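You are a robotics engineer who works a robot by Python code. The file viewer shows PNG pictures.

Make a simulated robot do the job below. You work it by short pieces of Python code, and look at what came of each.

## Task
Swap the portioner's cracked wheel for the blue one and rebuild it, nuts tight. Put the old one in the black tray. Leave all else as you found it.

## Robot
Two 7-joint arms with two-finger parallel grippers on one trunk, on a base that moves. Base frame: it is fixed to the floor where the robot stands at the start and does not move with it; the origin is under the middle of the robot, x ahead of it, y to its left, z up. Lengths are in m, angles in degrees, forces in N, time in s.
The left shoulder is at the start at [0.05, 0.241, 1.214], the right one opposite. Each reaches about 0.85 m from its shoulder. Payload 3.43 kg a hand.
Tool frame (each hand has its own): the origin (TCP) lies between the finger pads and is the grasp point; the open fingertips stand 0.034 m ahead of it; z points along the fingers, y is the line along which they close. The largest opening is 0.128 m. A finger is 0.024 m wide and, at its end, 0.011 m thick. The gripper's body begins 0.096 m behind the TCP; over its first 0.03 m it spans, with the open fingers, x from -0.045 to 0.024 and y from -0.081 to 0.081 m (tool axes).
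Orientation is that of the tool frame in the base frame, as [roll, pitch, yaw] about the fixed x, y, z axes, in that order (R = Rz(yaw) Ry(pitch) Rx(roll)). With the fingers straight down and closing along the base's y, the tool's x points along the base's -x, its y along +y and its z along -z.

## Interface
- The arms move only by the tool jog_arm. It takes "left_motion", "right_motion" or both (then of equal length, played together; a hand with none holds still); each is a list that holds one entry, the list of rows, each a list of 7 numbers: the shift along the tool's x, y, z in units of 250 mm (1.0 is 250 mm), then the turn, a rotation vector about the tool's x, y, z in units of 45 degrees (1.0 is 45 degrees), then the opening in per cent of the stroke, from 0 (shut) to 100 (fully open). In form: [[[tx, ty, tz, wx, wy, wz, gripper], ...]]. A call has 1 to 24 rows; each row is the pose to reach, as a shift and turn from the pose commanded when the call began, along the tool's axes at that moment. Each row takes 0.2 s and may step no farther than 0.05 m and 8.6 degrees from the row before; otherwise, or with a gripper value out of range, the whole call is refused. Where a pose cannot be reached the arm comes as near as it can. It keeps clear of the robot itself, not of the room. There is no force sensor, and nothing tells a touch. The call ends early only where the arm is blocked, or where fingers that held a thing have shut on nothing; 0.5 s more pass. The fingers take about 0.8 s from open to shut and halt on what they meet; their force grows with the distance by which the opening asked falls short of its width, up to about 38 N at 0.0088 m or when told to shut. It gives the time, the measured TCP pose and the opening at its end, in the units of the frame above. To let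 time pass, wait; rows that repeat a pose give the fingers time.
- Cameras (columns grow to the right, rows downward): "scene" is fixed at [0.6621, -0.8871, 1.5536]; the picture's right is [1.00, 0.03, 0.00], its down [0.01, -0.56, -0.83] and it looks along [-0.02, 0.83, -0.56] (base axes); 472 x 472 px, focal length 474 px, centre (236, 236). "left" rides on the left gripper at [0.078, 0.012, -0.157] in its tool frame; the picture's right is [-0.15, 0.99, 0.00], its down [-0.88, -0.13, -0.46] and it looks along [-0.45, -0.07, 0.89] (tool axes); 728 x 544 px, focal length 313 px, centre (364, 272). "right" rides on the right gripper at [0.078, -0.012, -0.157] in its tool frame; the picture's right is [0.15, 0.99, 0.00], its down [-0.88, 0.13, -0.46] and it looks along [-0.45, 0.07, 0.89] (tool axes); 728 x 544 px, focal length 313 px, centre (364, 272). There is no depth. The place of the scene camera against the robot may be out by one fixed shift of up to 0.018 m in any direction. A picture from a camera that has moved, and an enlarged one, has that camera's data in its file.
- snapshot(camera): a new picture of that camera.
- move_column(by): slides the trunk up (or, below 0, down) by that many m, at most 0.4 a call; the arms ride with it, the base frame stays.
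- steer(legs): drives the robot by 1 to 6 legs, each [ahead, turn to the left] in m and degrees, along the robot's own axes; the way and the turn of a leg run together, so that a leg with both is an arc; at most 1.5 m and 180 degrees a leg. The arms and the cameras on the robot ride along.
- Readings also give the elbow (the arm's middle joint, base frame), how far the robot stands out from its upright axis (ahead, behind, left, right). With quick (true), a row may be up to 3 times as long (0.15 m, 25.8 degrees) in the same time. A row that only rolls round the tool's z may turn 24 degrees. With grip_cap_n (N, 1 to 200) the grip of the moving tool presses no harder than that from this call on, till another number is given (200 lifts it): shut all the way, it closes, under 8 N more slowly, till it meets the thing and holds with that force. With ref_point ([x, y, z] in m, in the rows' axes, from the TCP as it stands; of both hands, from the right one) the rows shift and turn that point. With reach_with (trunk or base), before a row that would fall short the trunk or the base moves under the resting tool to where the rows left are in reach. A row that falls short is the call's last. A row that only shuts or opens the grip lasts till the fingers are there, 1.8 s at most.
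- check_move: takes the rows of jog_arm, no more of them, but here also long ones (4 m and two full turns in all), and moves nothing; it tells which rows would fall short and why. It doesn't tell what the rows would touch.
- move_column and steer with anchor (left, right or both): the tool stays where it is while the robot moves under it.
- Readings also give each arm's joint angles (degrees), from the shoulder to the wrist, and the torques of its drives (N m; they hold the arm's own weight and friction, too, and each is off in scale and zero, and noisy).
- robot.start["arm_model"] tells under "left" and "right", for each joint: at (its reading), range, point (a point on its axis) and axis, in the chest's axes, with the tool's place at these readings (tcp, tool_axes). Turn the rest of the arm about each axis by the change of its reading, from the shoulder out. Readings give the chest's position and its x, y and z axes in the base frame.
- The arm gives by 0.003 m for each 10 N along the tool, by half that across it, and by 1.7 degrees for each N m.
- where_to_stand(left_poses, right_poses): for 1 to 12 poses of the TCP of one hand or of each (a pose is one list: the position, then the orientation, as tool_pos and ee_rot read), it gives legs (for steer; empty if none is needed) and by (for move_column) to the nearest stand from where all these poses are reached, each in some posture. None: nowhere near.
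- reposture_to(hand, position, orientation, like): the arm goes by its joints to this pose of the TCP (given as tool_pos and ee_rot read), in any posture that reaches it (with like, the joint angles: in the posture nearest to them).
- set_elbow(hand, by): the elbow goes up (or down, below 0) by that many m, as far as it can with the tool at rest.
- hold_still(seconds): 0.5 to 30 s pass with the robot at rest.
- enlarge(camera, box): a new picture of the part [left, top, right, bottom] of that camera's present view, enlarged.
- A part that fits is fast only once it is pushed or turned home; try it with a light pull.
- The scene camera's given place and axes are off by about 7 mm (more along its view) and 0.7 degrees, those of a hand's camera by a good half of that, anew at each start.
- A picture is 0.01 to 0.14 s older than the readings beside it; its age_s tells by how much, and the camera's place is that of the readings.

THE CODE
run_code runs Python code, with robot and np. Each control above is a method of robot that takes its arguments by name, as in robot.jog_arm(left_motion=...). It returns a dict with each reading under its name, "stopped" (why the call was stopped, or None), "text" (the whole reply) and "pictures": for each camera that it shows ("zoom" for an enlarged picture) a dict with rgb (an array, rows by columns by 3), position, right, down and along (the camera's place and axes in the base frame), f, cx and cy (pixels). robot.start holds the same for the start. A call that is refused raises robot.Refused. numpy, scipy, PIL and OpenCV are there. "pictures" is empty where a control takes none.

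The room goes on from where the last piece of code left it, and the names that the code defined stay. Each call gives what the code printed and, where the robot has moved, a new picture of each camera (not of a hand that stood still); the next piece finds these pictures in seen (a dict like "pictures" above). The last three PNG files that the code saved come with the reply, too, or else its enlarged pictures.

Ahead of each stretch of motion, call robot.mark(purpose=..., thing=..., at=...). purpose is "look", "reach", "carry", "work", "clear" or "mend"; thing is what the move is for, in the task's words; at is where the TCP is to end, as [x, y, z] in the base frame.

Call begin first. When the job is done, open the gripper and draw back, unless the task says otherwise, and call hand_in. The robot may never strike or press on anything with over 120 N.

Request:
begin()

```text
The code runs in /workdir/runs/start0.
t: 0.0
left_tool_pos: [0.36, 0.2527, 1.2025]
left_ee_rot: [180.0, -0.1, -179.9]
left_opening: 0.128
left_joint angles: [-18.8, 134.2, 44.4, 109.8, 134.7, -90.4, 44.6]
left_joint torques: [6.57, 4.66, 3.7, -2.65, 0.03, -0.04, -0.01]
left_elbow: [0.1369, 0.4544, 1.4241]
right_tool_pos: [0.2985, -0.0553, 1.2972]
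right_ee_rot: [179.9, 0.0, 180.0]
right_opening: 0.1282
right_joint angles: [125.6, 18.6, -69.1, 93.9, -50.0, 115.2, -88.8]
right_joint torques: [10.48, 0.65, 4.39, -2.59, -0.04, -0.07, -0.1]
right_elbow: [0.2898, -0.3222, 1.3919]
trunk travel left (down, up): [-0.385, 0.016]
robot x, y, heading: [0.0016, 0.0013, -0.1]
stands out: [0.408, 0.28, 0.528, 0.388]
chest position: [0.0006, 0.0008, 1.2129]
chest axes: [[1.0, 0.0, 0.0], [0.0, 1.0, 0.0], [0.0, 0.0, 1.0]]
at 0 s; pictures: scene, right, left
```

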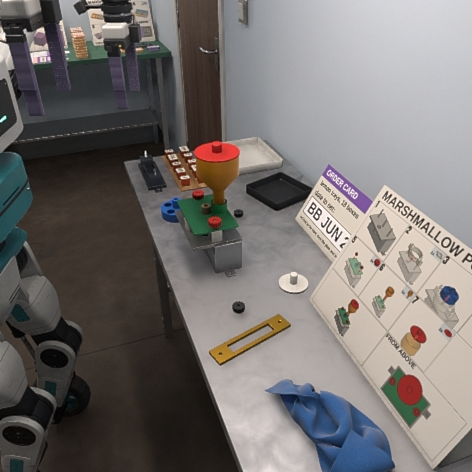

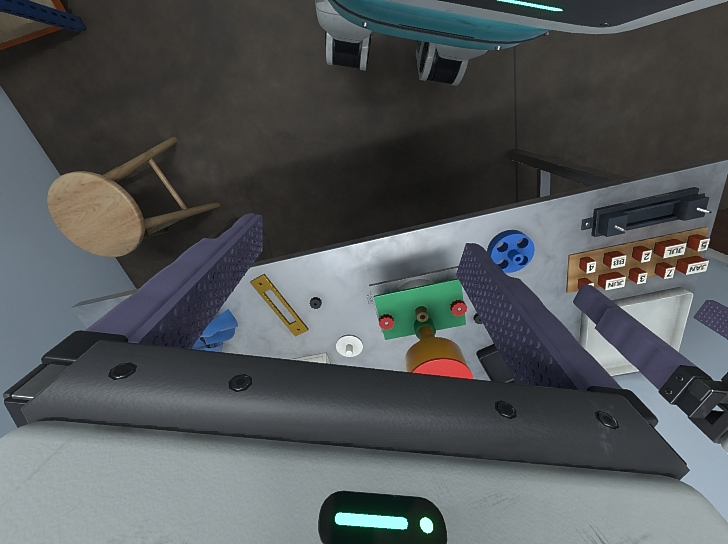

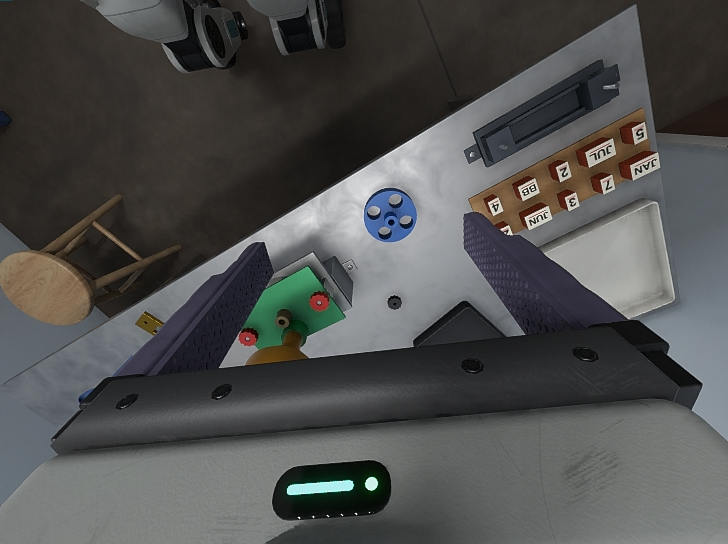

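```python
print(robot.start['text'])
print({k:v for k,v in robot.start.items() if k not in('pictures','text')})
from PIL import Image
def save(p,name):
    Image.fromarray(np.asarray(p['rgb']).astype(np.uint8)).save(name)
for c,p in robot.start['pictures'].items():
    print(c,{k:v for k,v in p.items() if k!='rgb'})
r=robot.enlarge(camera='scene',box=[300,170,472,342]); save(r['pictures']['zoom'],'a.png'); print(r['pictures']['zoom']['rgb'].shape)
r=robot.enlarge(camera='scene',box=[300,280,472,452]); save(r['pictures']['zoom'],'b.png')
r=robot.enlarge(camera='scene',box=[140,130,300,290]); save(r['pictures']['zoom'],'c.png')
```

```text
t: 0.0
left_tool_pos: [0.36, 0.2527, 1.2025]
left_ee_rot: [180.0, -0.1, -179.9]
left_opening: 0.128
left_joint angles: [-18.8, 134.2, 44.4, 109.8, 134.7, -90.4, 44.6]
left_joint torques: [6.57, 4.66, 3.7, -2.65, 0.03, -0.04, -0.01]
left_elbow: [0.1369, 0.4544, 1.4241]
right_tool_pos: [0.2985, -0.0553, 1.2972]
right_ee_rot: [179.9, 0.0, 180.0]
right_opening: 0.1282
right_joint angles: [125.6, 18.6, -69.1, 93.9, -50.0, 115.2, -88.8]
right_joint torques: [10.48, 0.65, 4.39, -2.59, -0.04, -0.07, -0.1]
right_elbow: [0.2898, -0.3222, 1.3919]
trunk travel left (down, up): [-0.385, 0.016]
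robot x, y, heading: [0.0016, 0.0013, -0.1]
stands out: [0.408, 0.28, 0.528, 0.388]
chest position: [0.0006, 0.0008, 1.2129]
chest axes: [[1.0, 0.0, 0.0], [0.0, 1.0, 0.0], [0.0, 0.0, 1.0]]
{'stopped': None, 't': 0.0, 'left_tool_pos': [0.36, 0.2527, 1.2025], 'left_ee_rot': [180.0, -0.1, -179.9], 'left_opening': 0.128, 'left_joint angles': [-18.8, 134.2, 44.4, 109.8, 134.7, -90.4, 44.6], 'left_joint torques': [6.57, 4.66, 3.7, -2.65, 0.03, -0.04, -0.01], 'left_elbow': [0.1369, 0.4544, 1.4241], 'right_tool_pos': [0.2985, -0.0553, 1.2972], 'right_ee_rot': [179.9, 0.0, 180.0], 'right_opening': 0.1282, 'right_joint angles': [125.6, 18.6, -69.1, 93.9, -50.0, 115.2, -88.8], 'right_joint torques': [10.48, 0.65, 4.39, -2.59, -0.04, -0.07, -0.1], 'right_elbow': [0.2898, -0.3222, 1.3919], 'trunk travel left (down, up)': [-0.385, 0.016], 'robot x, y, heading': [0.0016, 0.0013, -0.1], 'stands out': [0.408, 0.28, 0.528, 0.388], 'chest position': [0.0006, 0.0008, 1.2129], 'chest axes': [[1.0, 0.0, 0.0], [0.0, 1.0, 0.0], [0.0, 0.0, 1.0]], 'arm_model': {'left': {'at': [-18.83, 134.18, 44.38, 109.75, 134.7, -90.35, 44.58], 'range': [[-66.0, 170.0], [-23.0, 147.0], [-147.0, 147.0], [2.0, 144.0], [-164.0, 164.0], [-115.0, 115.0], [-172.0, 172.0]], 'point': [[0.05, 0.1768, 0.0], [0.05, 0.2412, 0.0], [0.0709, 0.3078, 0.0613], [0.1365, 0.4537, 0.2094], [0.2149, 0.3966, 0.2241], [0.3603, 0.2536, 0.2254], [0.3603, 0.2536, 0.1704]], 'axis': [[0.0, -1.0, 0.0], [0.9465, 0.0, -0.3228], [-0.2249, -0.7172, -0.6596], [0.4965, 0.4981, -0.7109], [-0.713, 0.7011, -0.0068], [-0.7011, -0.713, 0.0001], [-0.0004, 0.0005, 1.0]], 'slides': [False, False, False, False, False, False, False], 'tcp': [0.3604, 0.2535, -0.0106], 'tool_axes': [[-1.0, -0.0011, -0.0004], [-0.0011, 1.0, -0.0005], [0.0004, -0.0005, -1.0]]},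 'right': {'at': [125.55, 18.59, -69.05, 93.85, -50.01, 115.16, -88.84], 'range': [[-66.0, 170.0], [-23.0, 147.0], [-147.0, 147.0], [2.0, 144.0], [-164.0, 164.0], [-115.0, 115.0], [-172.0, 172.0]], 'point': [[0.05, -0.1767, 0.0], [0.05, -0.2411, 0.0], [0.1217, -0.2708, 0.0513], [0.2897, -0.3223, 0.1801], [0.3035, -0.2406, 0.2326], [0.2999, -0.0561, 0.3195], [0.2999, -0.056, 0.2645]], 'axis': [[0.0, -1.0, 0.0], [0.5815, 0.0, -0.8136], [0.7711, -0.3188, 0.5511], [-0.6357, -0.3389, 0.6935], [-0.0176, 0.9046, 0.4259], [-0.9998, -0.0197, 0.0006], [-0.0006, 0.0008, -1.0]], 'slides': [False, False, False, False, False, False, False], 'tcp': [0.2998, -0.0559, 0.0835], 'tool_axes': [[-1.0, 0.0005, 0.0006], [0.0005, 1.0, 0.0008], [-0.0006, 0.0008, -1.0]]}}}
scene {'position': array([ 0.6621, -0.8871,  1.5536]), 'right': array([0.9996, 0.0266, 0.    ]), 'down': array([ 0.015 , -0.5623, -0.8268]), 'along': array([-0.022 ,  0.8265, -0.5624]), 'f': 474.2, 'cx': 236.0, 'cy': 236.0, 'age_s': 0.059}
right {'position': array([ 0.2221, -0.0669,  1.4551]), 'right': array([-1.456e-01,  9.893e-01, -2.000e-04]), 'down': array([0.8803, 0.1296, 0.4564]), 'along': array([ 0.4515,  0.0662, -0.8898]), 'f': 312.6, 'cx': 364.0, 'cy': 272.0, 'age_s': 0.03}
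left {'position': array([0.2841, 0.2638, 1.3599]), 'right': array([0.1461, 0.9893, 0.001 ]), 'down': array([ 0.8802, -0.1305,  0.4562]), 'along': array([ 0.4515, -0.0657, -0.8898]), 'f': 312.6, 'cx': 364.0, 'cy': 272.0, 'age_s': 0.022}
(472, 472, 3)
at 0 s; pictures: a.png, b.png, c.png
```

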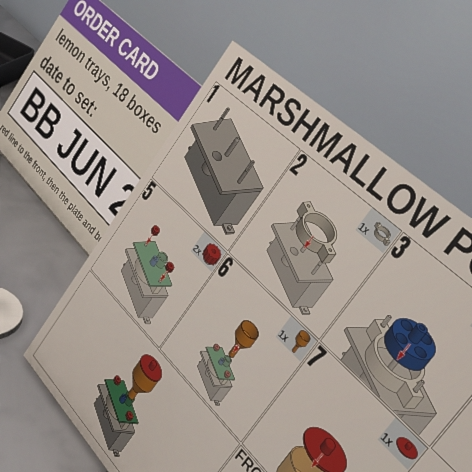

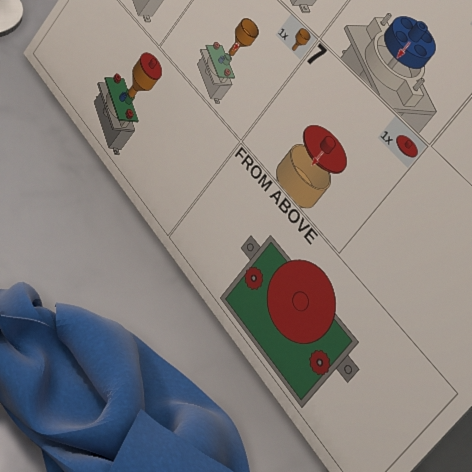

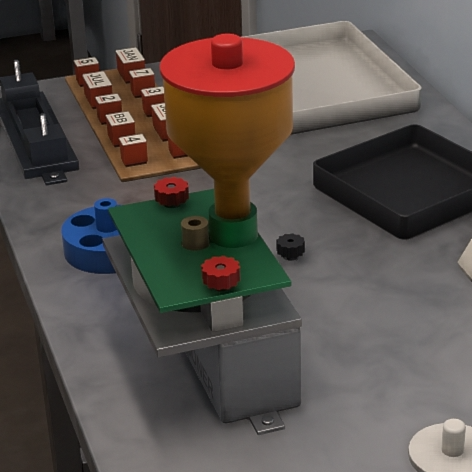

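```python
def zoom(cam,box,name=None,scale=1):
    r=robot.enlarge(camera=cam,box=box); p=r['pictures']['zoom']
    if name:
        im=Image.fromarray(np.asarray(p['rgb']).astype(np.uint8))
        if scale!=1: im=im.resize((int(im.width*scale),int(im.height*scale)),Image.LANCZOS)
        im.save(name)
    return p
def mosaic(ps,name,cols=2):
    ims=[Image.fromarray(np.asarray(p['rgb']).astype(np.uint8)) for p in ps]
    w=max(i.width for i in ims);h=max(i.height for i in ims)
    rows=(len(ims)+cols-1)//cols
    M=Image.new('RGB',(w*cols,h*rows))
    for k,i in enumerate(ims): M.paste(i,((k%cols)*w,(k//cols)*h))
    M.save(name)
mosaic([zoom('scene',b) for b in ([352,200,412,260],[385,235,445,295],[412,270,472,330],[325,240,385,300])],'a.png')
mosaic([zoom('scene',b) for b in ([355,275,405,325],[320,290,370,340],[385,315,440,370],[372,360,442,430])],'b.png')
mosaic([zoom('scene',b) for b in ([180,135,260,215],[170,180,250,260],[180,205,260,285],[150,185,200,235])],'c.png')
```

```text
at 0 s; pictures: a.png, b.png, c.png
```

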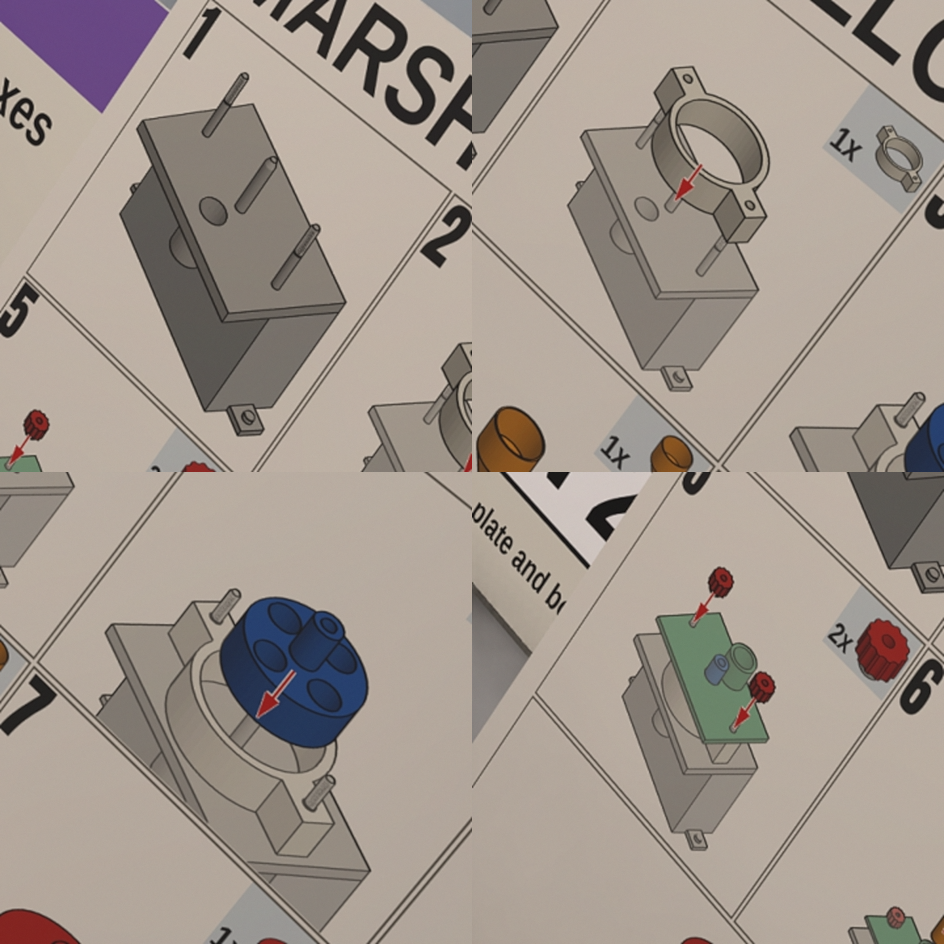

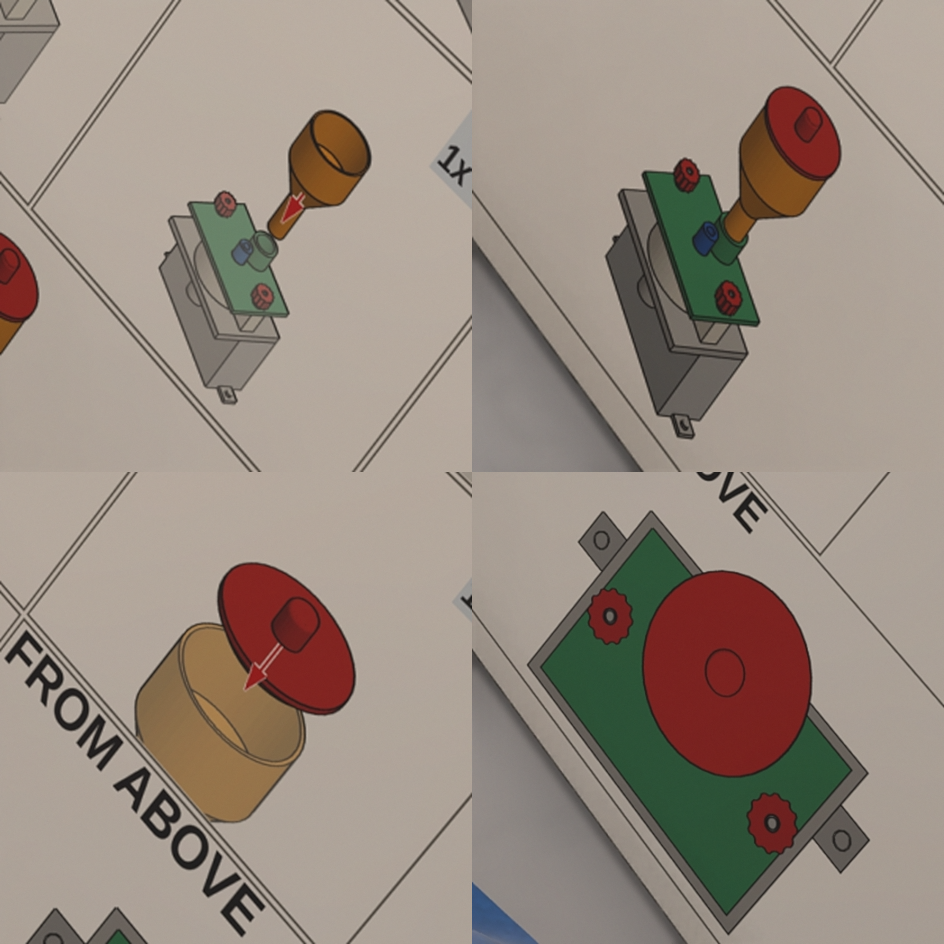

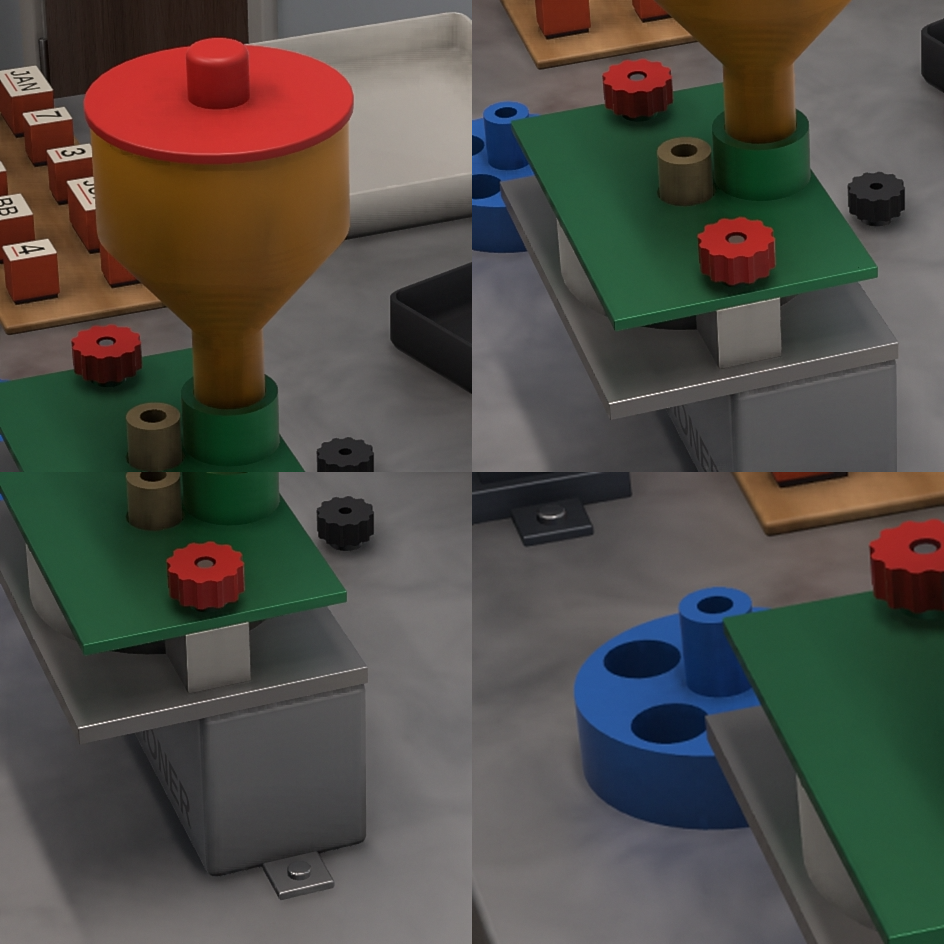

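```python
zR1=zoom('right',[360,255,500,360],'a.png')
zL1=zoom('left',[225,245,385,365],'b.png')
zL2=zoom('left',[340,175,450,257],'c.png')
for p in (zR1,zL1,zL2): print({k:v for k,v in p.items() if k!='rgb'},p['rgb'].shape)
```

```text
{'position': array([ 0.2221, -0.0669,  1.4551]), 'right': array([-1.456e-01,  9.893e-01, -2.000e-04]), 'down': array([0.8803, 0.1296, 0.4564]), 'along': array([ 0.4515,  0.0662, -0.8898]), 'f': 1619.4, 'cx': 22.1, 'cy': 88.1, 'age_s': 0.03} (544, 728, 3)
{'position': array([0.2841, 0.2638, 1.3599]), 'right': array([0.1461, 0.9893, 0.001 ]), 'down': array([ 0.8802, -0.1305,  0.4562]), 'along': array([ 0.4515, -0.0657, -0.8898]), 'f': 1417.0, 'cx': 631.5, 'cy': 122.4, 'age_s': 0.022} (544, 728, 3)
{'position': array([0.2841, 0.2638, 1.3599]), 'right': array([0.1461, 0.9893, 0.001 ]), 'down': array([ 0.8802, -0.1305,  0.4562]), 'along': array([ 0.4515, -0.0657, -0.8898]), 'f': 2068.6, 'cx': 158.8, 'cy': 642.6, 'age_s': 0.022} (544, 728, 3)
at 0 s; pictures: a.png, b.png, c.png
```

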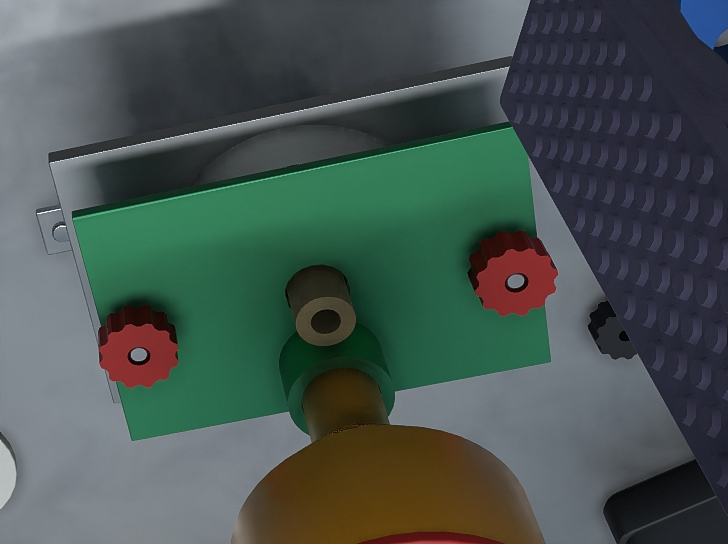

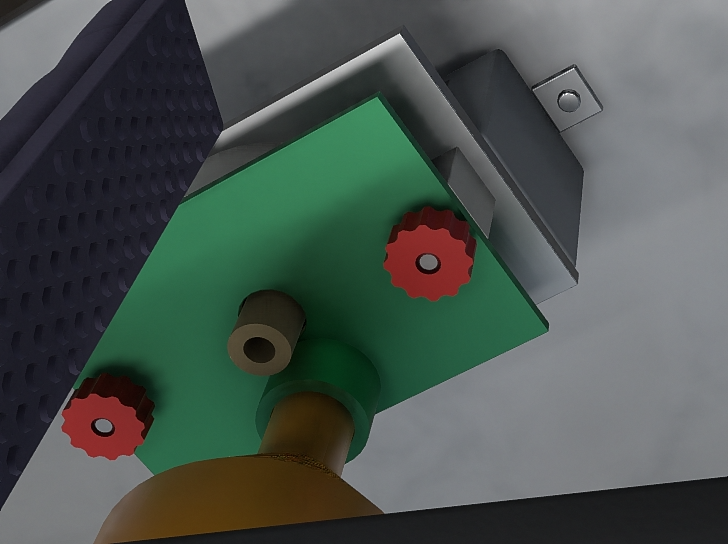

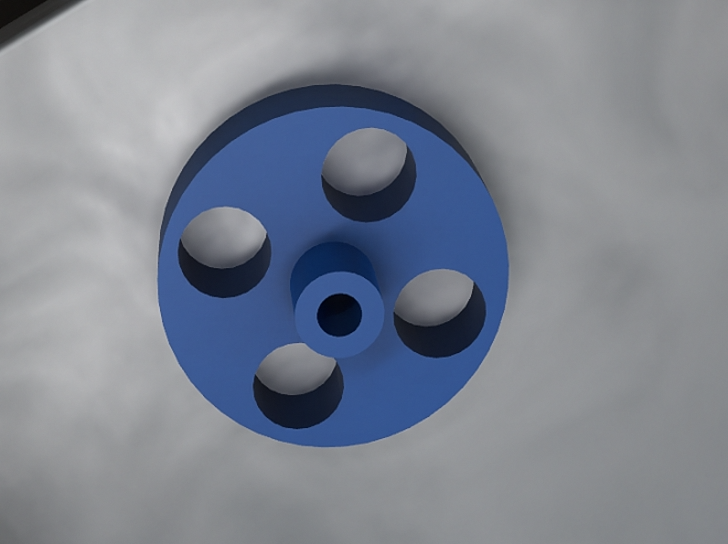

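```python
np.set_printoptions(precision=4,suppress=True,linewidth=150)
def ray(p,u,v):
    d=np.array(p['along'])+np.array(p['right'])*(u-p['cx'])/p['f']+np.array(p['down'])*(v-p['cy'])/p['f']
    return np.array(p['position'],float),d/np.linalg.norm(d)
def proj(p,X):
    d=np.asarray(X,float)-np.array(p['position']); z=d@np.array(p['along'])
    return np.stack([p['cx']+p['f']*(d@np.array(p['right']))/z,p['cy']+p['f']*(d@np.array(p['down']))/z],-1)
def tri(*obs):
    A=np.zeros((3,3));b=np.zeros(3)
    for p,u,v in obs:
        o,d=ray(p,u,v);M=np.eye(3)-np.outer(d,d);A+=M;b+=M@o
    X=np.linalg.solve(A,b)
    res=[]
    for p,u,v in obs:
        o,d=ray(p,u,v);res.append(np.linalg.norm(np.cross(X-o,d)))
    return X,np.array(res)
def onz(p,u,v,z):
    o,d=ray(p,u,v);return o+d*(z-o[2])/d[2]
S0=robot.start['pictures']['scene'];R0=robot.start['pictures']['right'];L0=robot.start['pictures']['left']
s1=zoom('scene',[180,135,260,215]);s2=zoom('scene',[170,180,250,260]);s3=zoom('scene',[180,205,260,285]);s4=zoom('scene',[150,185,200,235])
pts={'nutR':[(zR1,139,355),(zL1,104,427),(s2,736-472,238)],
'nutL':[(zR1,516,282),(zL1,428,263),(s2,637-472,75)],
'hub':[(zR1,326,321),(zL1,259,350),(s2,684-472,150)],
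'plFL':[(zR1,551,361),(zL1,548,331)],
'plNL':[(zL1,378,96),(s2,513-472,122)],
'plNR':[(zR1,73,217),(s2,615-472,320)],
'plFR':[(zR1,132,440),(s2,877-472,267)],
'baseNR':[(zR1,50,161),(s2,610-472,404)],
'baseNL':[(zL1,400,34),(s2,501-472,182)],
'footR':[(zR1,61,233),(s3,299,870-472)],
'bluehub':[(zL2,339,314),(s4,715-472,604-472)],
}
for k,o in pts.items():
    print(k,*tri(*o))
    if len(o)==3: print('   hands only',*tri(*o[:2]))
save(S0,'a.png')
```

```text
nutR [0.5818 0.0324 0.9634] [0.0056 0.0035 0.009 ]
   hands only [0.5801 0.0301 0.9588] [0.0007 0.0007]
nutL [0.5304 0.1619 0.9637] [0.006  0.0035 0.0093]
   hands only [0.5265 0.1599 0.9617] [0.0014 0.0014]
hub [0.556  0.0971 0.9649] [0.0057 0.0035 0.0092]
   hands only [0.5529 0.0951 0.962 ] [0.0011 0.0011]
plFL [0.5708 0.1917 0.9448] [0.0017 0.0017]
plNL [0.4784 0.155  0.9471] [0.0062 0.0062]
plNR [0.5379 0.0009 0.9465] [0.0074 0.0074]
plFR [0.6385 0.0412 0.9457] [0.0075 0.0075]
baseNR [ 0.5348 -0.0076  0.9127] [0.0076 0.0076]
baseNL [0.4706 0.1591 0.9147] [0.0058 0.0058]
footR [0.6194 0.012  0.8281] [0.0078 0.0078]
bluehub [0.4531 0.2866 0.8766] [0.006 0.006]
at 0 s; pictures: a.png
```

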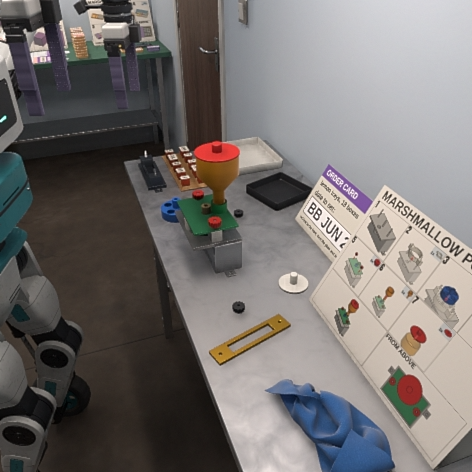

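```python
g1=zoom('scene',[80,0,200,120]);g2=zoom('scene',[0,0,120,120]);t1=zoom('scene',[230,150,330,250]);t2=zoom('scene',[190,250,330,390])
mosaic([g1,g2,t1,t2],'a.png')
zR2=zoom('right',[560,270,728,440],'b.png')
zL3=zoom('left',[370,270,530,390],'c.png')
```

```text
at 0 s; pictures: a.png, b.png, c.png
```

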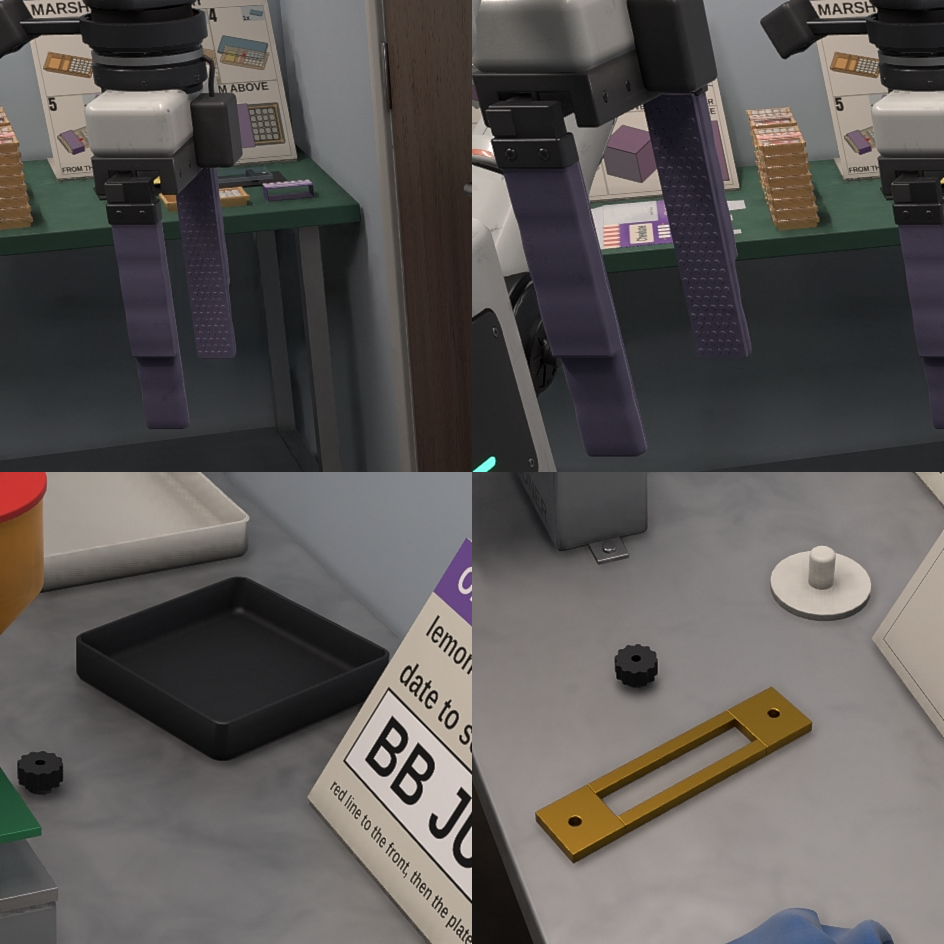

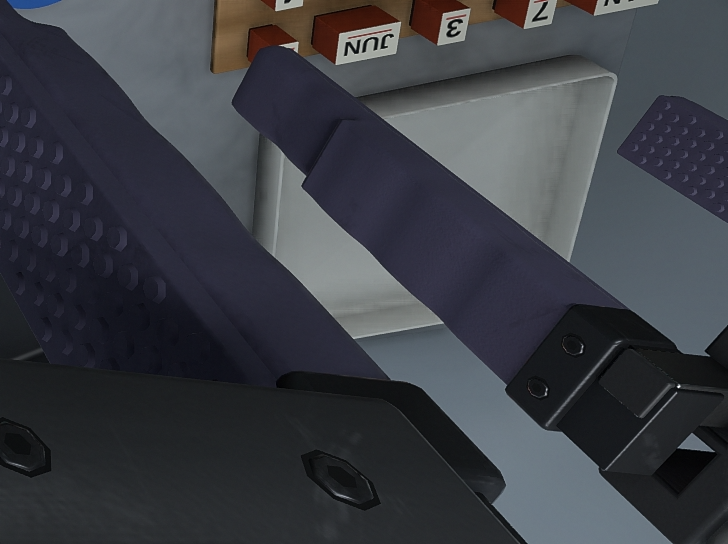

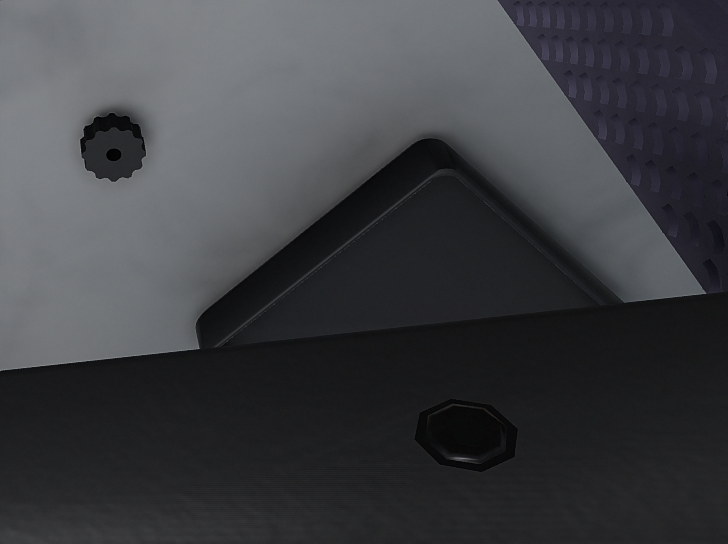

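```python
from scipy.spatial.transform import Rotation as Rot
from PIL import ImageDraw
def pose(r,h): return np.array(r[h+'_tool_pos'],float),Rot.from_euler('xyz',r[h+'_ee_rot'],degrees=True).as_matrix()
def draw(p,P3,name=None,col=(255,255,0),lines=None,rad=3):
    im=Image.fromarray(np.asarray(p['rgb']).astype(np.uint8));d=ImageDraw.Draw(im)
    for X in P3:
        u,v=proj(p,X); d.line([u-rad,v,u+rad,v],fill=col); d.line([u,v-rad,u,v+rad],fill=col)
    for L in (lines or []):
        d.line([tuple(x) for x in proj(p,np.array(L))],fill=(0,255,255))
    if name: im.save(name)
    q=dict(p);q['rgb']=np.array(im);return q
def tips(r,h):
    t,R=pose(r,h);o=r[h+'_opening']/2
    return [t+R@np.array([x,y,0.034]) for x in(-.012,.012) for y in(-o,o,-o-.011,o+.011)]
st=robot.start
a=[draw(zoom('left',b),tips(st,'left')) for b in([210,215,330,305],[410,190,530,280])]+[draw(zoom('right',b),tips(st,'right')) for b in([200,190,320,280],[410,215,530,305])]
mosaic(a,'a.png')
mosaic([draw(g1,tips(st,'left')),draw(g2,tips(st,'right'))],'b.png')
for h in('left','right'):
    t,R=pose(st,h);p=st['pictures'][h]
    print(h,R.T@(p['position']-t),R.T@p['right'],R.T@p['down'],R.T@p['along'])
zt=0.825
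for n,(u,v) in dict(edge1=(150,285),edge2=(400,147),cornerNL=(636,5),cornerFL=(680,330),blacknut=(394,301),wood=(469,199),holder=(465,152)).items(): print(n,onz(L0,u,v,zt))
for n,(u,v) in dict(edge1=(270,262),edge2=(600,187),blacknut=(316,301),white=(348,345),gold1=(251,280),gold2=(308,328)).items(): print(n,onz(R0,u,v,zt))
for n,(u,v) in dict(t1=(77,637),t2=(240,577),t3=(390,652),t4=(222,727)).items(): print(n,onz(t1,u,v-472,zt+0.025))
print('card',onz(t1,308,800-472,zt),onz(t2,873-472,640-472,zt),onz(S0,430,471,zt))
print('tray L',onz(zL3,445,170,zt+.025))
print(tri((zL3,114,155),(t1,41,762-472)))
```

```text
left [ 0.0762  0.0112 -0.1573] [-0.1478  0.989  -0.0013] [-0.8792 -0.132  -0.4577] [-0.4529 -0.0665  0.889 ]
right [ 0.0764 -0.0113 -0.1579] [0.1456 0.9893 0.0019] [-0.8803  0.1304 -0.4562] [-0.4515  0.0646  0.8899]
edge1 [ 0.5223 -0.1955  0.825 ]
edge2 [0.3422 0.3139 0.825 ]
cornerNL [0.2117 0.6431 0.825 ]
cornerFL [0.7913 0.8692 0.825 ]
blacknut [0.6295 0.2746 0.825 ]
wood [0.4425 0.4233 0.825 ]
holder [0.3649 0.4166 0.825 ]
edge1 [ 0.5476 -0.2309  0.825 ]
edge2 [0.2856 0.4164 0.825 ]
blacknut [ 0.6352 -0.1217  0.825 ]
white [ 0.7567 -0.03    0.825 ]
gold1 [ 0.6    -0.2736  0.825 ]
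gold2 [ 0.7175 -0.1354  0.825 ]
t1 [0.6593 0.4321 0.85  ]
t2 [0.7721 0.5234 0.85  ]
t3 [0.8649 0.4167 0.85  ]
t4 [0.7503 0.3165 0.85  ]
card [0.8019 0.2726 0.825 ] [ 0.8068 -0.0707  0.825 ] [ 0.9577 -0.4683  0.825 ]
tray L [0.6493 0.4149 0.85  ]
(array([0.6337, 0.2775, 0.8418]), array([0.0065, 0.0065]))
at 0 s; pictures: a.png, b.png
```

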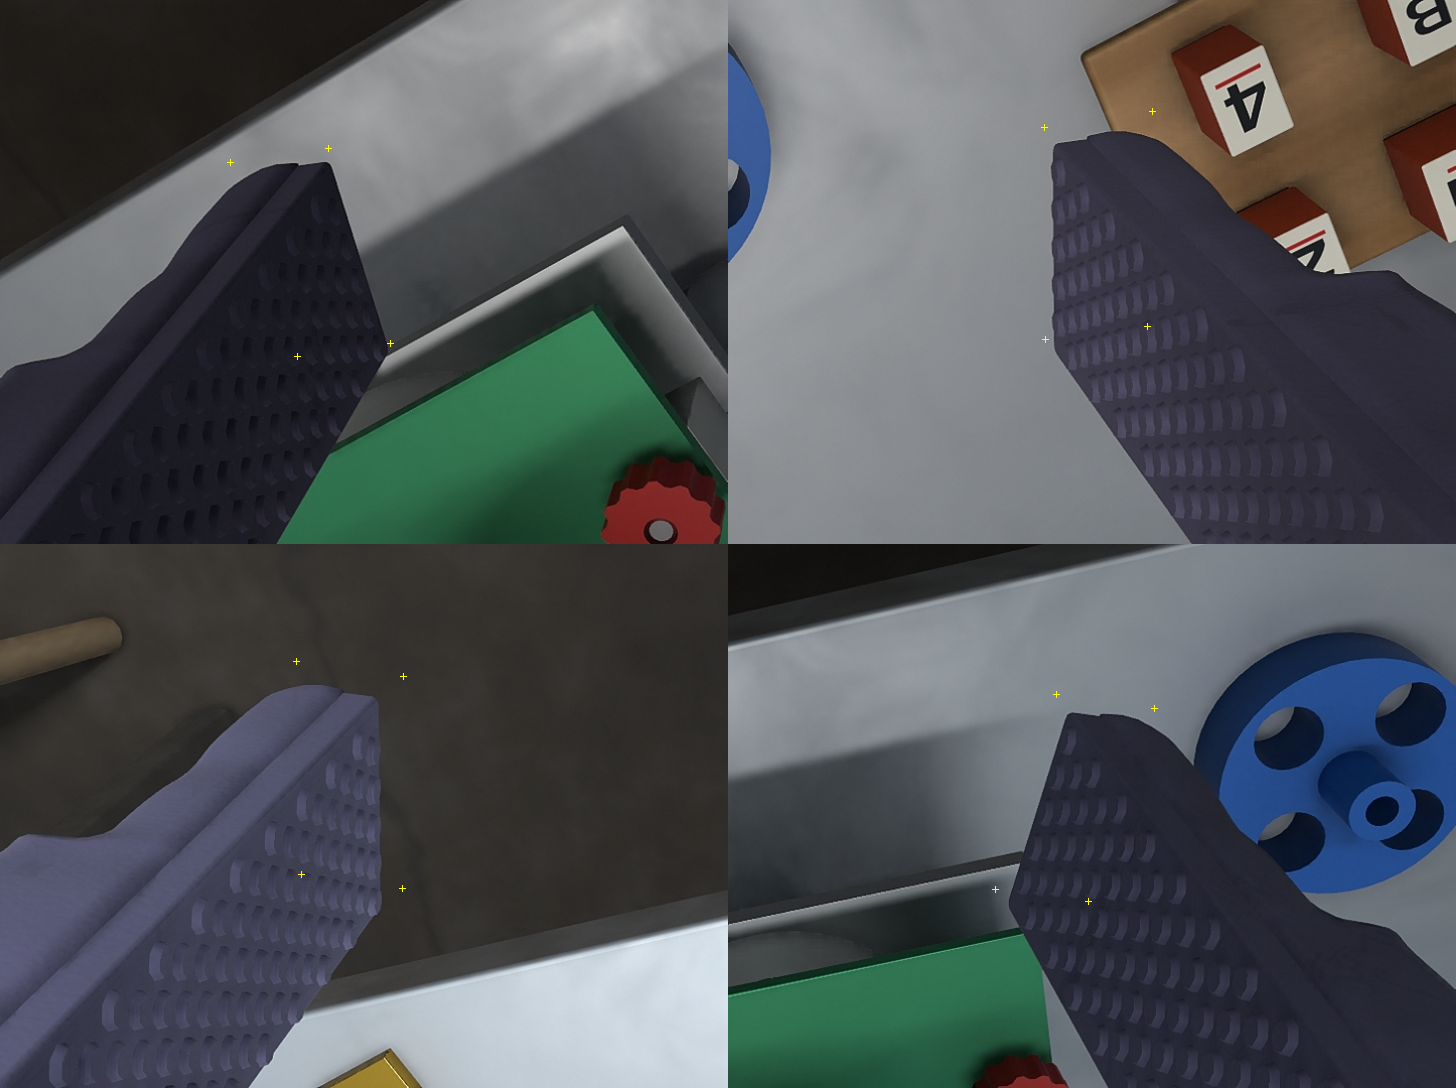

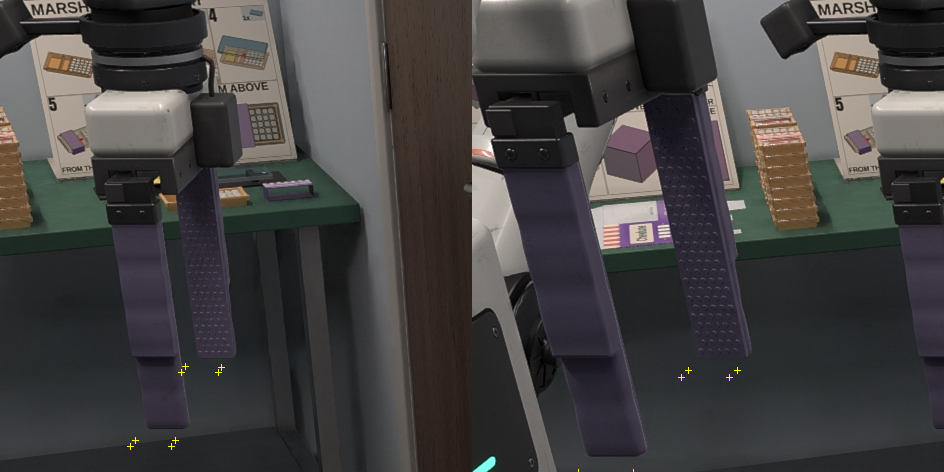

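```python
from scipy.optimize import least_squares
AM=robot.start['arm_model']
def fk(h,q,full=False):
    m=AM[h];R=np.eye(3);t=np.zeros(3);P=[]
    for i in range(7):
        a=np.array(m['axis'][i]);a=a/np.linalg.norm(a);p=np.array(m['point'][i])
        P.append(R@p+t)
        Ri=Rot.from_rotvec(a*np.radians(q[i]-m['at'][i])).as_matrix()
        t=R@(p-Ri@p)+t;R=R@Ri
    tc=R@np.array(m['tcp'])+t;Rt=R@np.array(m['tool_axes']).T
    return (tc,Rt,np.array(P)) if full else (tc,Rt)
def Rz(a): return Rot.from_euler('z',a,degrees=True).as_matrix()
def ik(h,p,R,q0,chest,head,w=1e-4):
    C=Rz(head);pc=C.T@(np.array(p)-chest);Rc=C.T@R
    rg=np.array(AM[h]['range']);q0=np.clip(q0,rg[:,0]+1.01,rg[:,1]-1.01)
    def f(q):
        t,Rq=fk(h,q);return np.r_[(t-pc)*10,Rot.from_matrix(Rq@Rc.T).as_rotvec()*2,w*(q-q0)]
    s=least_squares(f,q0,bounds=(rg[:,0]+1,rg[:,1]-1))
    return s.x,np.linalg.norm(s.fun[:3])/10,np.degrees(np.linalg.norm(s.fun[3:6])/2)
def Rdown(yaw): # yaw 0: as at the start (tool x to -x)
    return Rz(yaw)@np.diag([-1.,1,-1])
for h in('left','right'):
    t,R,P=fk(h,AM[h]['at'],True);print(h,np.linalg.norm(P[3]-P[1]),np.linalg.norm(P[5]-P[3]),np.linalg.norm(t-P[5]))
# first bundle adjustment
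zl1=zoom('left',[210,215,330,305]);zl2=zoom('left',[410,190,530,280]);zr1=zoom('right',[200,190,320,280]);zr2=zoom('right',[410,215,530,305])
def tag(p,c,pz=None):
    p['cam']=c;p['tp']=pz;return p
PL=pose(st,'left');PR=pose(st,'right')
for p in(zl1,zl2,zL1,zL2,zL3,L0):tag(p,'left',PL)
for p in(zr1,zr2,zR1,zR2,R0):tag(p,'right',PR)
for p in(s1,s2,s3,s4,g1,g2,t1,t2,S0):tag(p,'scene')
pts['bluehub'].append((zr2,1382-728,810-544))
pts['blacknut']=[(zL3,114,155),(t1,41,762-472)]
def corr(p,x):
    B=np.array([p['right'],p['down'],p['along']]).T
    q=dict(p);q['position']=np.array(p['position'])+B@x[:3];B2=B@Rot.from_rotvec(x[3:]).as_matrix()
    q['right'],q['down'],q['along']=B2.T;return q
def T(P,v):return P[0]+P[1]@np.array(v)
known=[(zl1,329,162,T(PL,[.012,-.064,.034])),(zl1,388,353,T(PL,[-.012,-.064,.034])),(zl2,1055-728,143,T(PL,[.012,.064,.034])),(zl2,1055-728,350,T(PL,[-.012,.064,.034])),
(zr1,378,697-544,T(PR,[.012,-.064,.034])),(zr1,381,910-544,T(PR,[-.012,-.064,.034])),(zr2,1069-728,712-544,T(PR,[.012,.064,.034])),(zr2,1009-728,904-544,T(PR,[-.012,.064,.034])),
(g1,236,355,T(PL,[-.012,.068,.034])),(g1,148,429,T(PL,[.012,-.072,.034])),(g1,190,429,T(PL,[-.012,-.072,.034])),(g2,588-472,456,T(PR,[.012,-.072,.034])),(g2,647-472,455,T(PR,[-.012,-.068,.034])),(g2,697-472,356,T(PR,[.012,.064,.034])),(g2,747-472,357,T(PR,[-.012,.064,.034]))]
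names=list(pts);ci={'scene':0,'left':1,'right':2}
def res(x):
    r=[];C=x[:18].reshape(3,6);X=x[18:].reshape(-1,3)
    def e(p,u,v,Y,s):
        o,d=ray(corr(p,C[ci[p['cam']]]),u,v);return np.cross(Y-o,d)/s
    for k,n in enumerate(names):
        for p,u,v in pts[n]: r+=list(e(p,u,v,X[k],0.0005))
    for p,u,v,Y in known: r+=list(e(p,u,v,Y,0.001))
    r+=list(C[0,:3]/0.012)+list(C[0,3:]/0.008)+list(C[1:,:3].ravel()/0.003)+list(C[1:,3:].ravel()/0.005)
    return np.array(r)
s=least_squares(res,np.r_[np.zeros(18),np.array([tri(*pts[n])[0] for n in names]).ravel()])
CAL=s.x[:18].reshape(3,6);print(CAL,np.sqrt(np.mean(s.fun**2)))
X0=dict(zip(names,s.x[18:].reshape(-1,3)))
for n in names:print(n,X0[n])
def C_(p):return corr(p,CAL[ci[p['cam']]])
```

```text
left 0.31062334104184763 0.30063674093496956 0.23600004237287753
right 0.31062121627474193 0.3006639985099646 0.2360001059321796
[[-0.0025  0.0109  0.0055  0.0008 -0.0081  0.003 ]
 [ 0.0006 -0.0008 -0.0001  0.003  -0.0048 -0.0027]
 [ 0.0009 -0.0035  0.0056 -0.0067 -0.0016  0.0039]] 0.37932061274327084
nutR [0.5778 0.0292 0.9603]
nutL [0.5264 0.1584 0.9606]
hub [0.552  0.0937 0.9618]
plFL [0.5711 0.1901 0.9431]
plNL [0.4725 0.1506 0.9413]
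plNR [ 0.5328 -0.0026  0.9428]
plFR [0.6322 0.0368 0.9429]
baseNR [ 0.5297 -0.0111  0.9091]
baseNL [0.4645 0.1547 0.9088]
footR [0.6135 0.0078 0.826 ]
bluehub [0.4459 0.2832 0.8706]
blacknut [0.6256 0.2734 0.837 ]
at 0 s; pictures: 035_zoom.png, 036_zoom.png, 037_zoom.png
```

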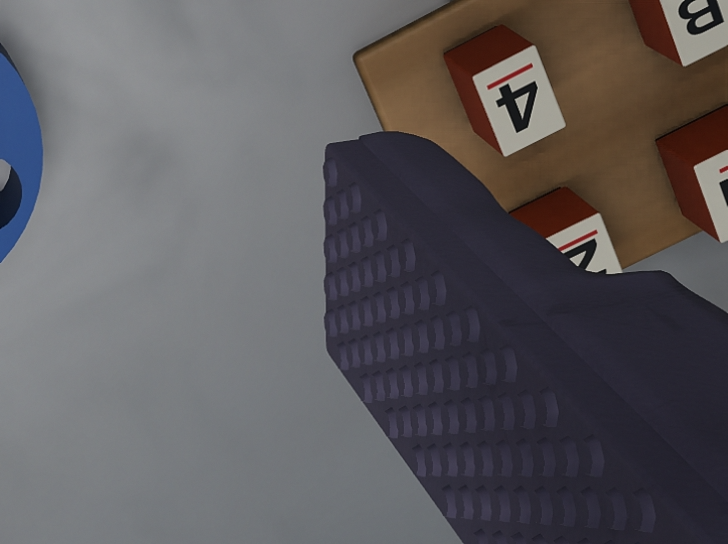

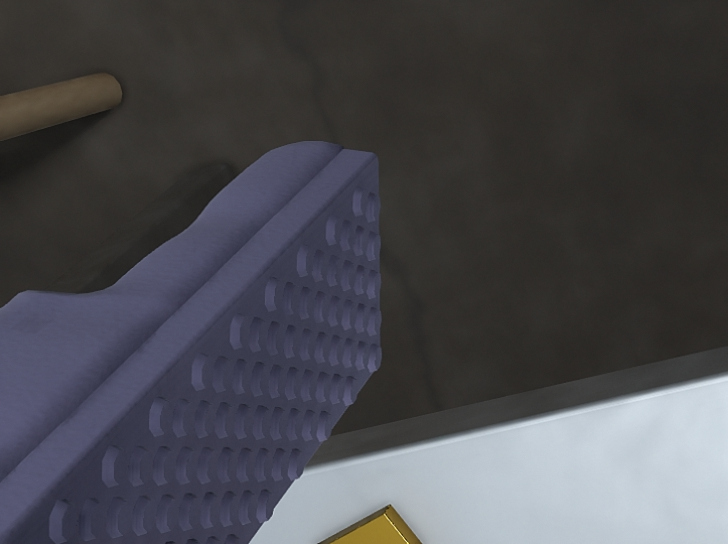

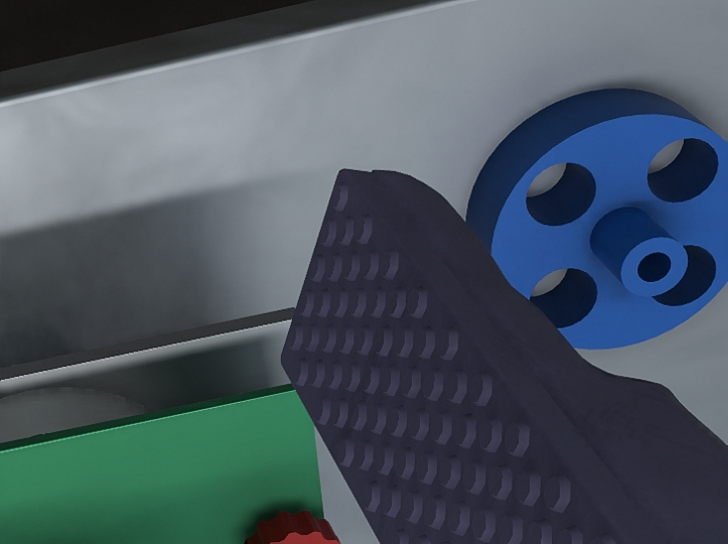

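```python
c0=(X0['nutR']+X0['nutL'])/2;c0[2]=0
vv=X0['nutL']-X0['nutR'];vv[2]=0;print(np.linalg.norm(vv));vv/=np.linalg.norm(vv);uu=np.array([vv[1],-vv[0],0]);ang=np.degrees(np.arctan2(uu[1],uu[0]));print(ang,c0)
def W(u,v,z):return c0+uu*u+vv*v+np.array([0,0,z])
def UV(X):d=np.asarray(X)-c0;return np.array([d@uu,d@vv,d[2]])
for n in names:print(n,UV(X0[n]))
def circ(c,r,n=60):return [np.array(c)+r*np.array([np.cos(a),np.sin(a),0]) for a in np.linspace(0,2*np.pi,n)]
def onv(p,u,v,v0=0):
    o,d=ray(p,u,v);return o+d*(v0-(o-c0)@vv)/(d@vv)
S1=C_(s1);S2=C_(s2)
for n,(u,v) in dict(knobtop=(217,52),lidL=(84,102),lidR=(353,99),bodyL=(97,228),bodyR=(349,218),stemL=(192,335),stemR=(262,330),sockL=(182,394),sockR=(278,392),sockbL=(184,440),sockbR=(279,438),hubL=(127,417),hubR=(180,416)).items():print(n,UV(onv(S1,u,v)))
zt=0.821
Ls=[circ(W(0,s*.07,z),.015) for s in(-1,1) for z in(.9605,.9485)]+[circ(W(0,0,z),.0105) for z in(.9618,.9428)]+[circ(W(.03,0,z),.019) for z in(.9428,.966)]
bh=X0['bluehub']
Lb=[circ(bh,.0105)]+[circ([bh[0],bh[1],z],.044) for z in(zt,zt+.028)]
mosaic([draw(S2,[],lines=Ls),draw(C_(s4),[],lines=Lb),draw(C_(zL2),[],lines=Lb),draw(C_(zr2),[],lines=Lb)],'a.png')
print('--- map (u,v)')
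for n,(u,v) in dict(edge1=(150,285),edge2=(400,147),cornerNL=(636,5),wood=(469,199),holder=(465,152)).items(): print(n,UV(onz(C_(L0),u,v,zt)))
for n,(u,v,z) in dict(edge1=(270,262,0),edge2=(600,187,0),blacknut=(316,303,.016),white=(348,345,0.005),gold1=(251,280,0),gold2=(308,328,0),gold3=(265,274,0),wood2=(568,292,0)).items(): print(n,UV(onz(C_(R0),u,v,zt+z)))
for n,(u,v) in dict(t1=(77,637),t2=(240,577),t3=(390,652),t4=(222,727)).items(): print(n,onz(C_(t1),u,v-472,zt+0.025),UV(onz(C_(t1),u,v-472,zt+0.025)))
print('card',UV(onz(C_(t1),308,800-472,zt)),UV(onz(C_(t2),873-472,640-472,zt)),UV(onz(C_(S0),430,471,zt)))
print('tray L',onz(C_(zL3),445,170,zt+.025))
print('robot',UV([0,0,0]),'stool',UV(onz(C_(R0),140,240,.6)),UV(onz(C_(R0),218,205,0)),UV(onz(C_(R0),175,140,0)),'leg',UV(onz(C_(R0),514,153,0)))
```

```text
0.13904204578888196
21.710817211899922 [0.5521 0.0938 0.    ]
nutR [ 0.     -0.0695  0.9603]
nutL [0.     0.0695 0.9606]
hub [-0.0001 -0.      0.9618]
plFL [0.0533 0.0825 0.9431]
plNL [-0.0529  0.0823  0.9413]
plNR [-0.0536 -0.0824  0.9428]
plFR [ 0.0534 -0.0826  0.9429]
baseNR [-0.0596 -0.0891  0.9091]
baseNL [-0.0588  0.089   0.9088]
footR [ 0.0253 -0.1026  0.826 ]
bluehub [-0.0286  0.2152  0.8706]
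blacknut [0.1348 0.1397 0.837 ]
knobtop [ 0.0322 -0.      1.1153]
lidL [-0.0209 -0.      1.1032]
lidR [ 0.0872 -0.      1.0872]
bodyL [-0.0188 -0.      1.0501]
bodyR [ 0.0854 -0.      1.036 ]
stemL [ 0.0179 -0.      0.9957]
stemR [ 0.0476 -0.      0.9923]
sockL [ 0.0126 -0.      0.9694]
sockR [0.0539 0.     0.9619]
sockbL [ 0.0127 -0.      0.9475]
sockbR [0.0539 0.     0.9398]
hubL [-0.011  -0.      0.9634]
hubR [0.0114 0.     0.9593]
--- map (u,v)
edge1 [-0.1374 -0.2636  0.821 ]
edge2 [-0.1164  0.2815  0.821 ]
cornerNL [-0.1162  0.6369  0.821 ]
wood [0.0178 0.3463 0.821 ]
holder [-0.0571  0.3689  0.821 ]
edge1 [-0.1219 -0.3005  0.821 ]
edge2 [-0.1232  0.3966  0.821 ]
blacknut [-0.0036 -0.2286  0.837 ]
white [ 0.1441 -0.1915  0.826 ]
gold1 [-0.0891 -0.3598  0.821 ]
gold2 [ 0.0721 -0.2759  0.821 ]
gold3 [-0.0962 -0.3227  0.821 ]
wood2 [0.1152 0.3491 0.821 ]
t1 [0.6454 0.4173 0.846 ] [0.2064 0.266  0.846 ]
t2 [0.7564 0.5067 0.846 ] [0.3426 0.3081 0.846 ]
t3 [0.8485 0.4004 0.846 ] [0.3888 0.1753 0.846 ]
t4 [0.7359 0.3021 0.846 ] [0.2479 0.1256 0.846 ]
card [0.2793 0.0665 0.821 ] [ 0.1597 -0.2515  0.821 ] [ 0.1542 -0.6723  0.821 ]
tray L [0.6478 0.4136 0.846 ]
robot [-0.5476  0.1171  0.    ] stool [-0.1911 -0.738   0.6   ] [-0.1387 -0.787   0.    ] [-0.442  -0.8404  0.    ] leg [-0.0475  0.5698  0.    ]
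at 0 s; pictures: a.png
```

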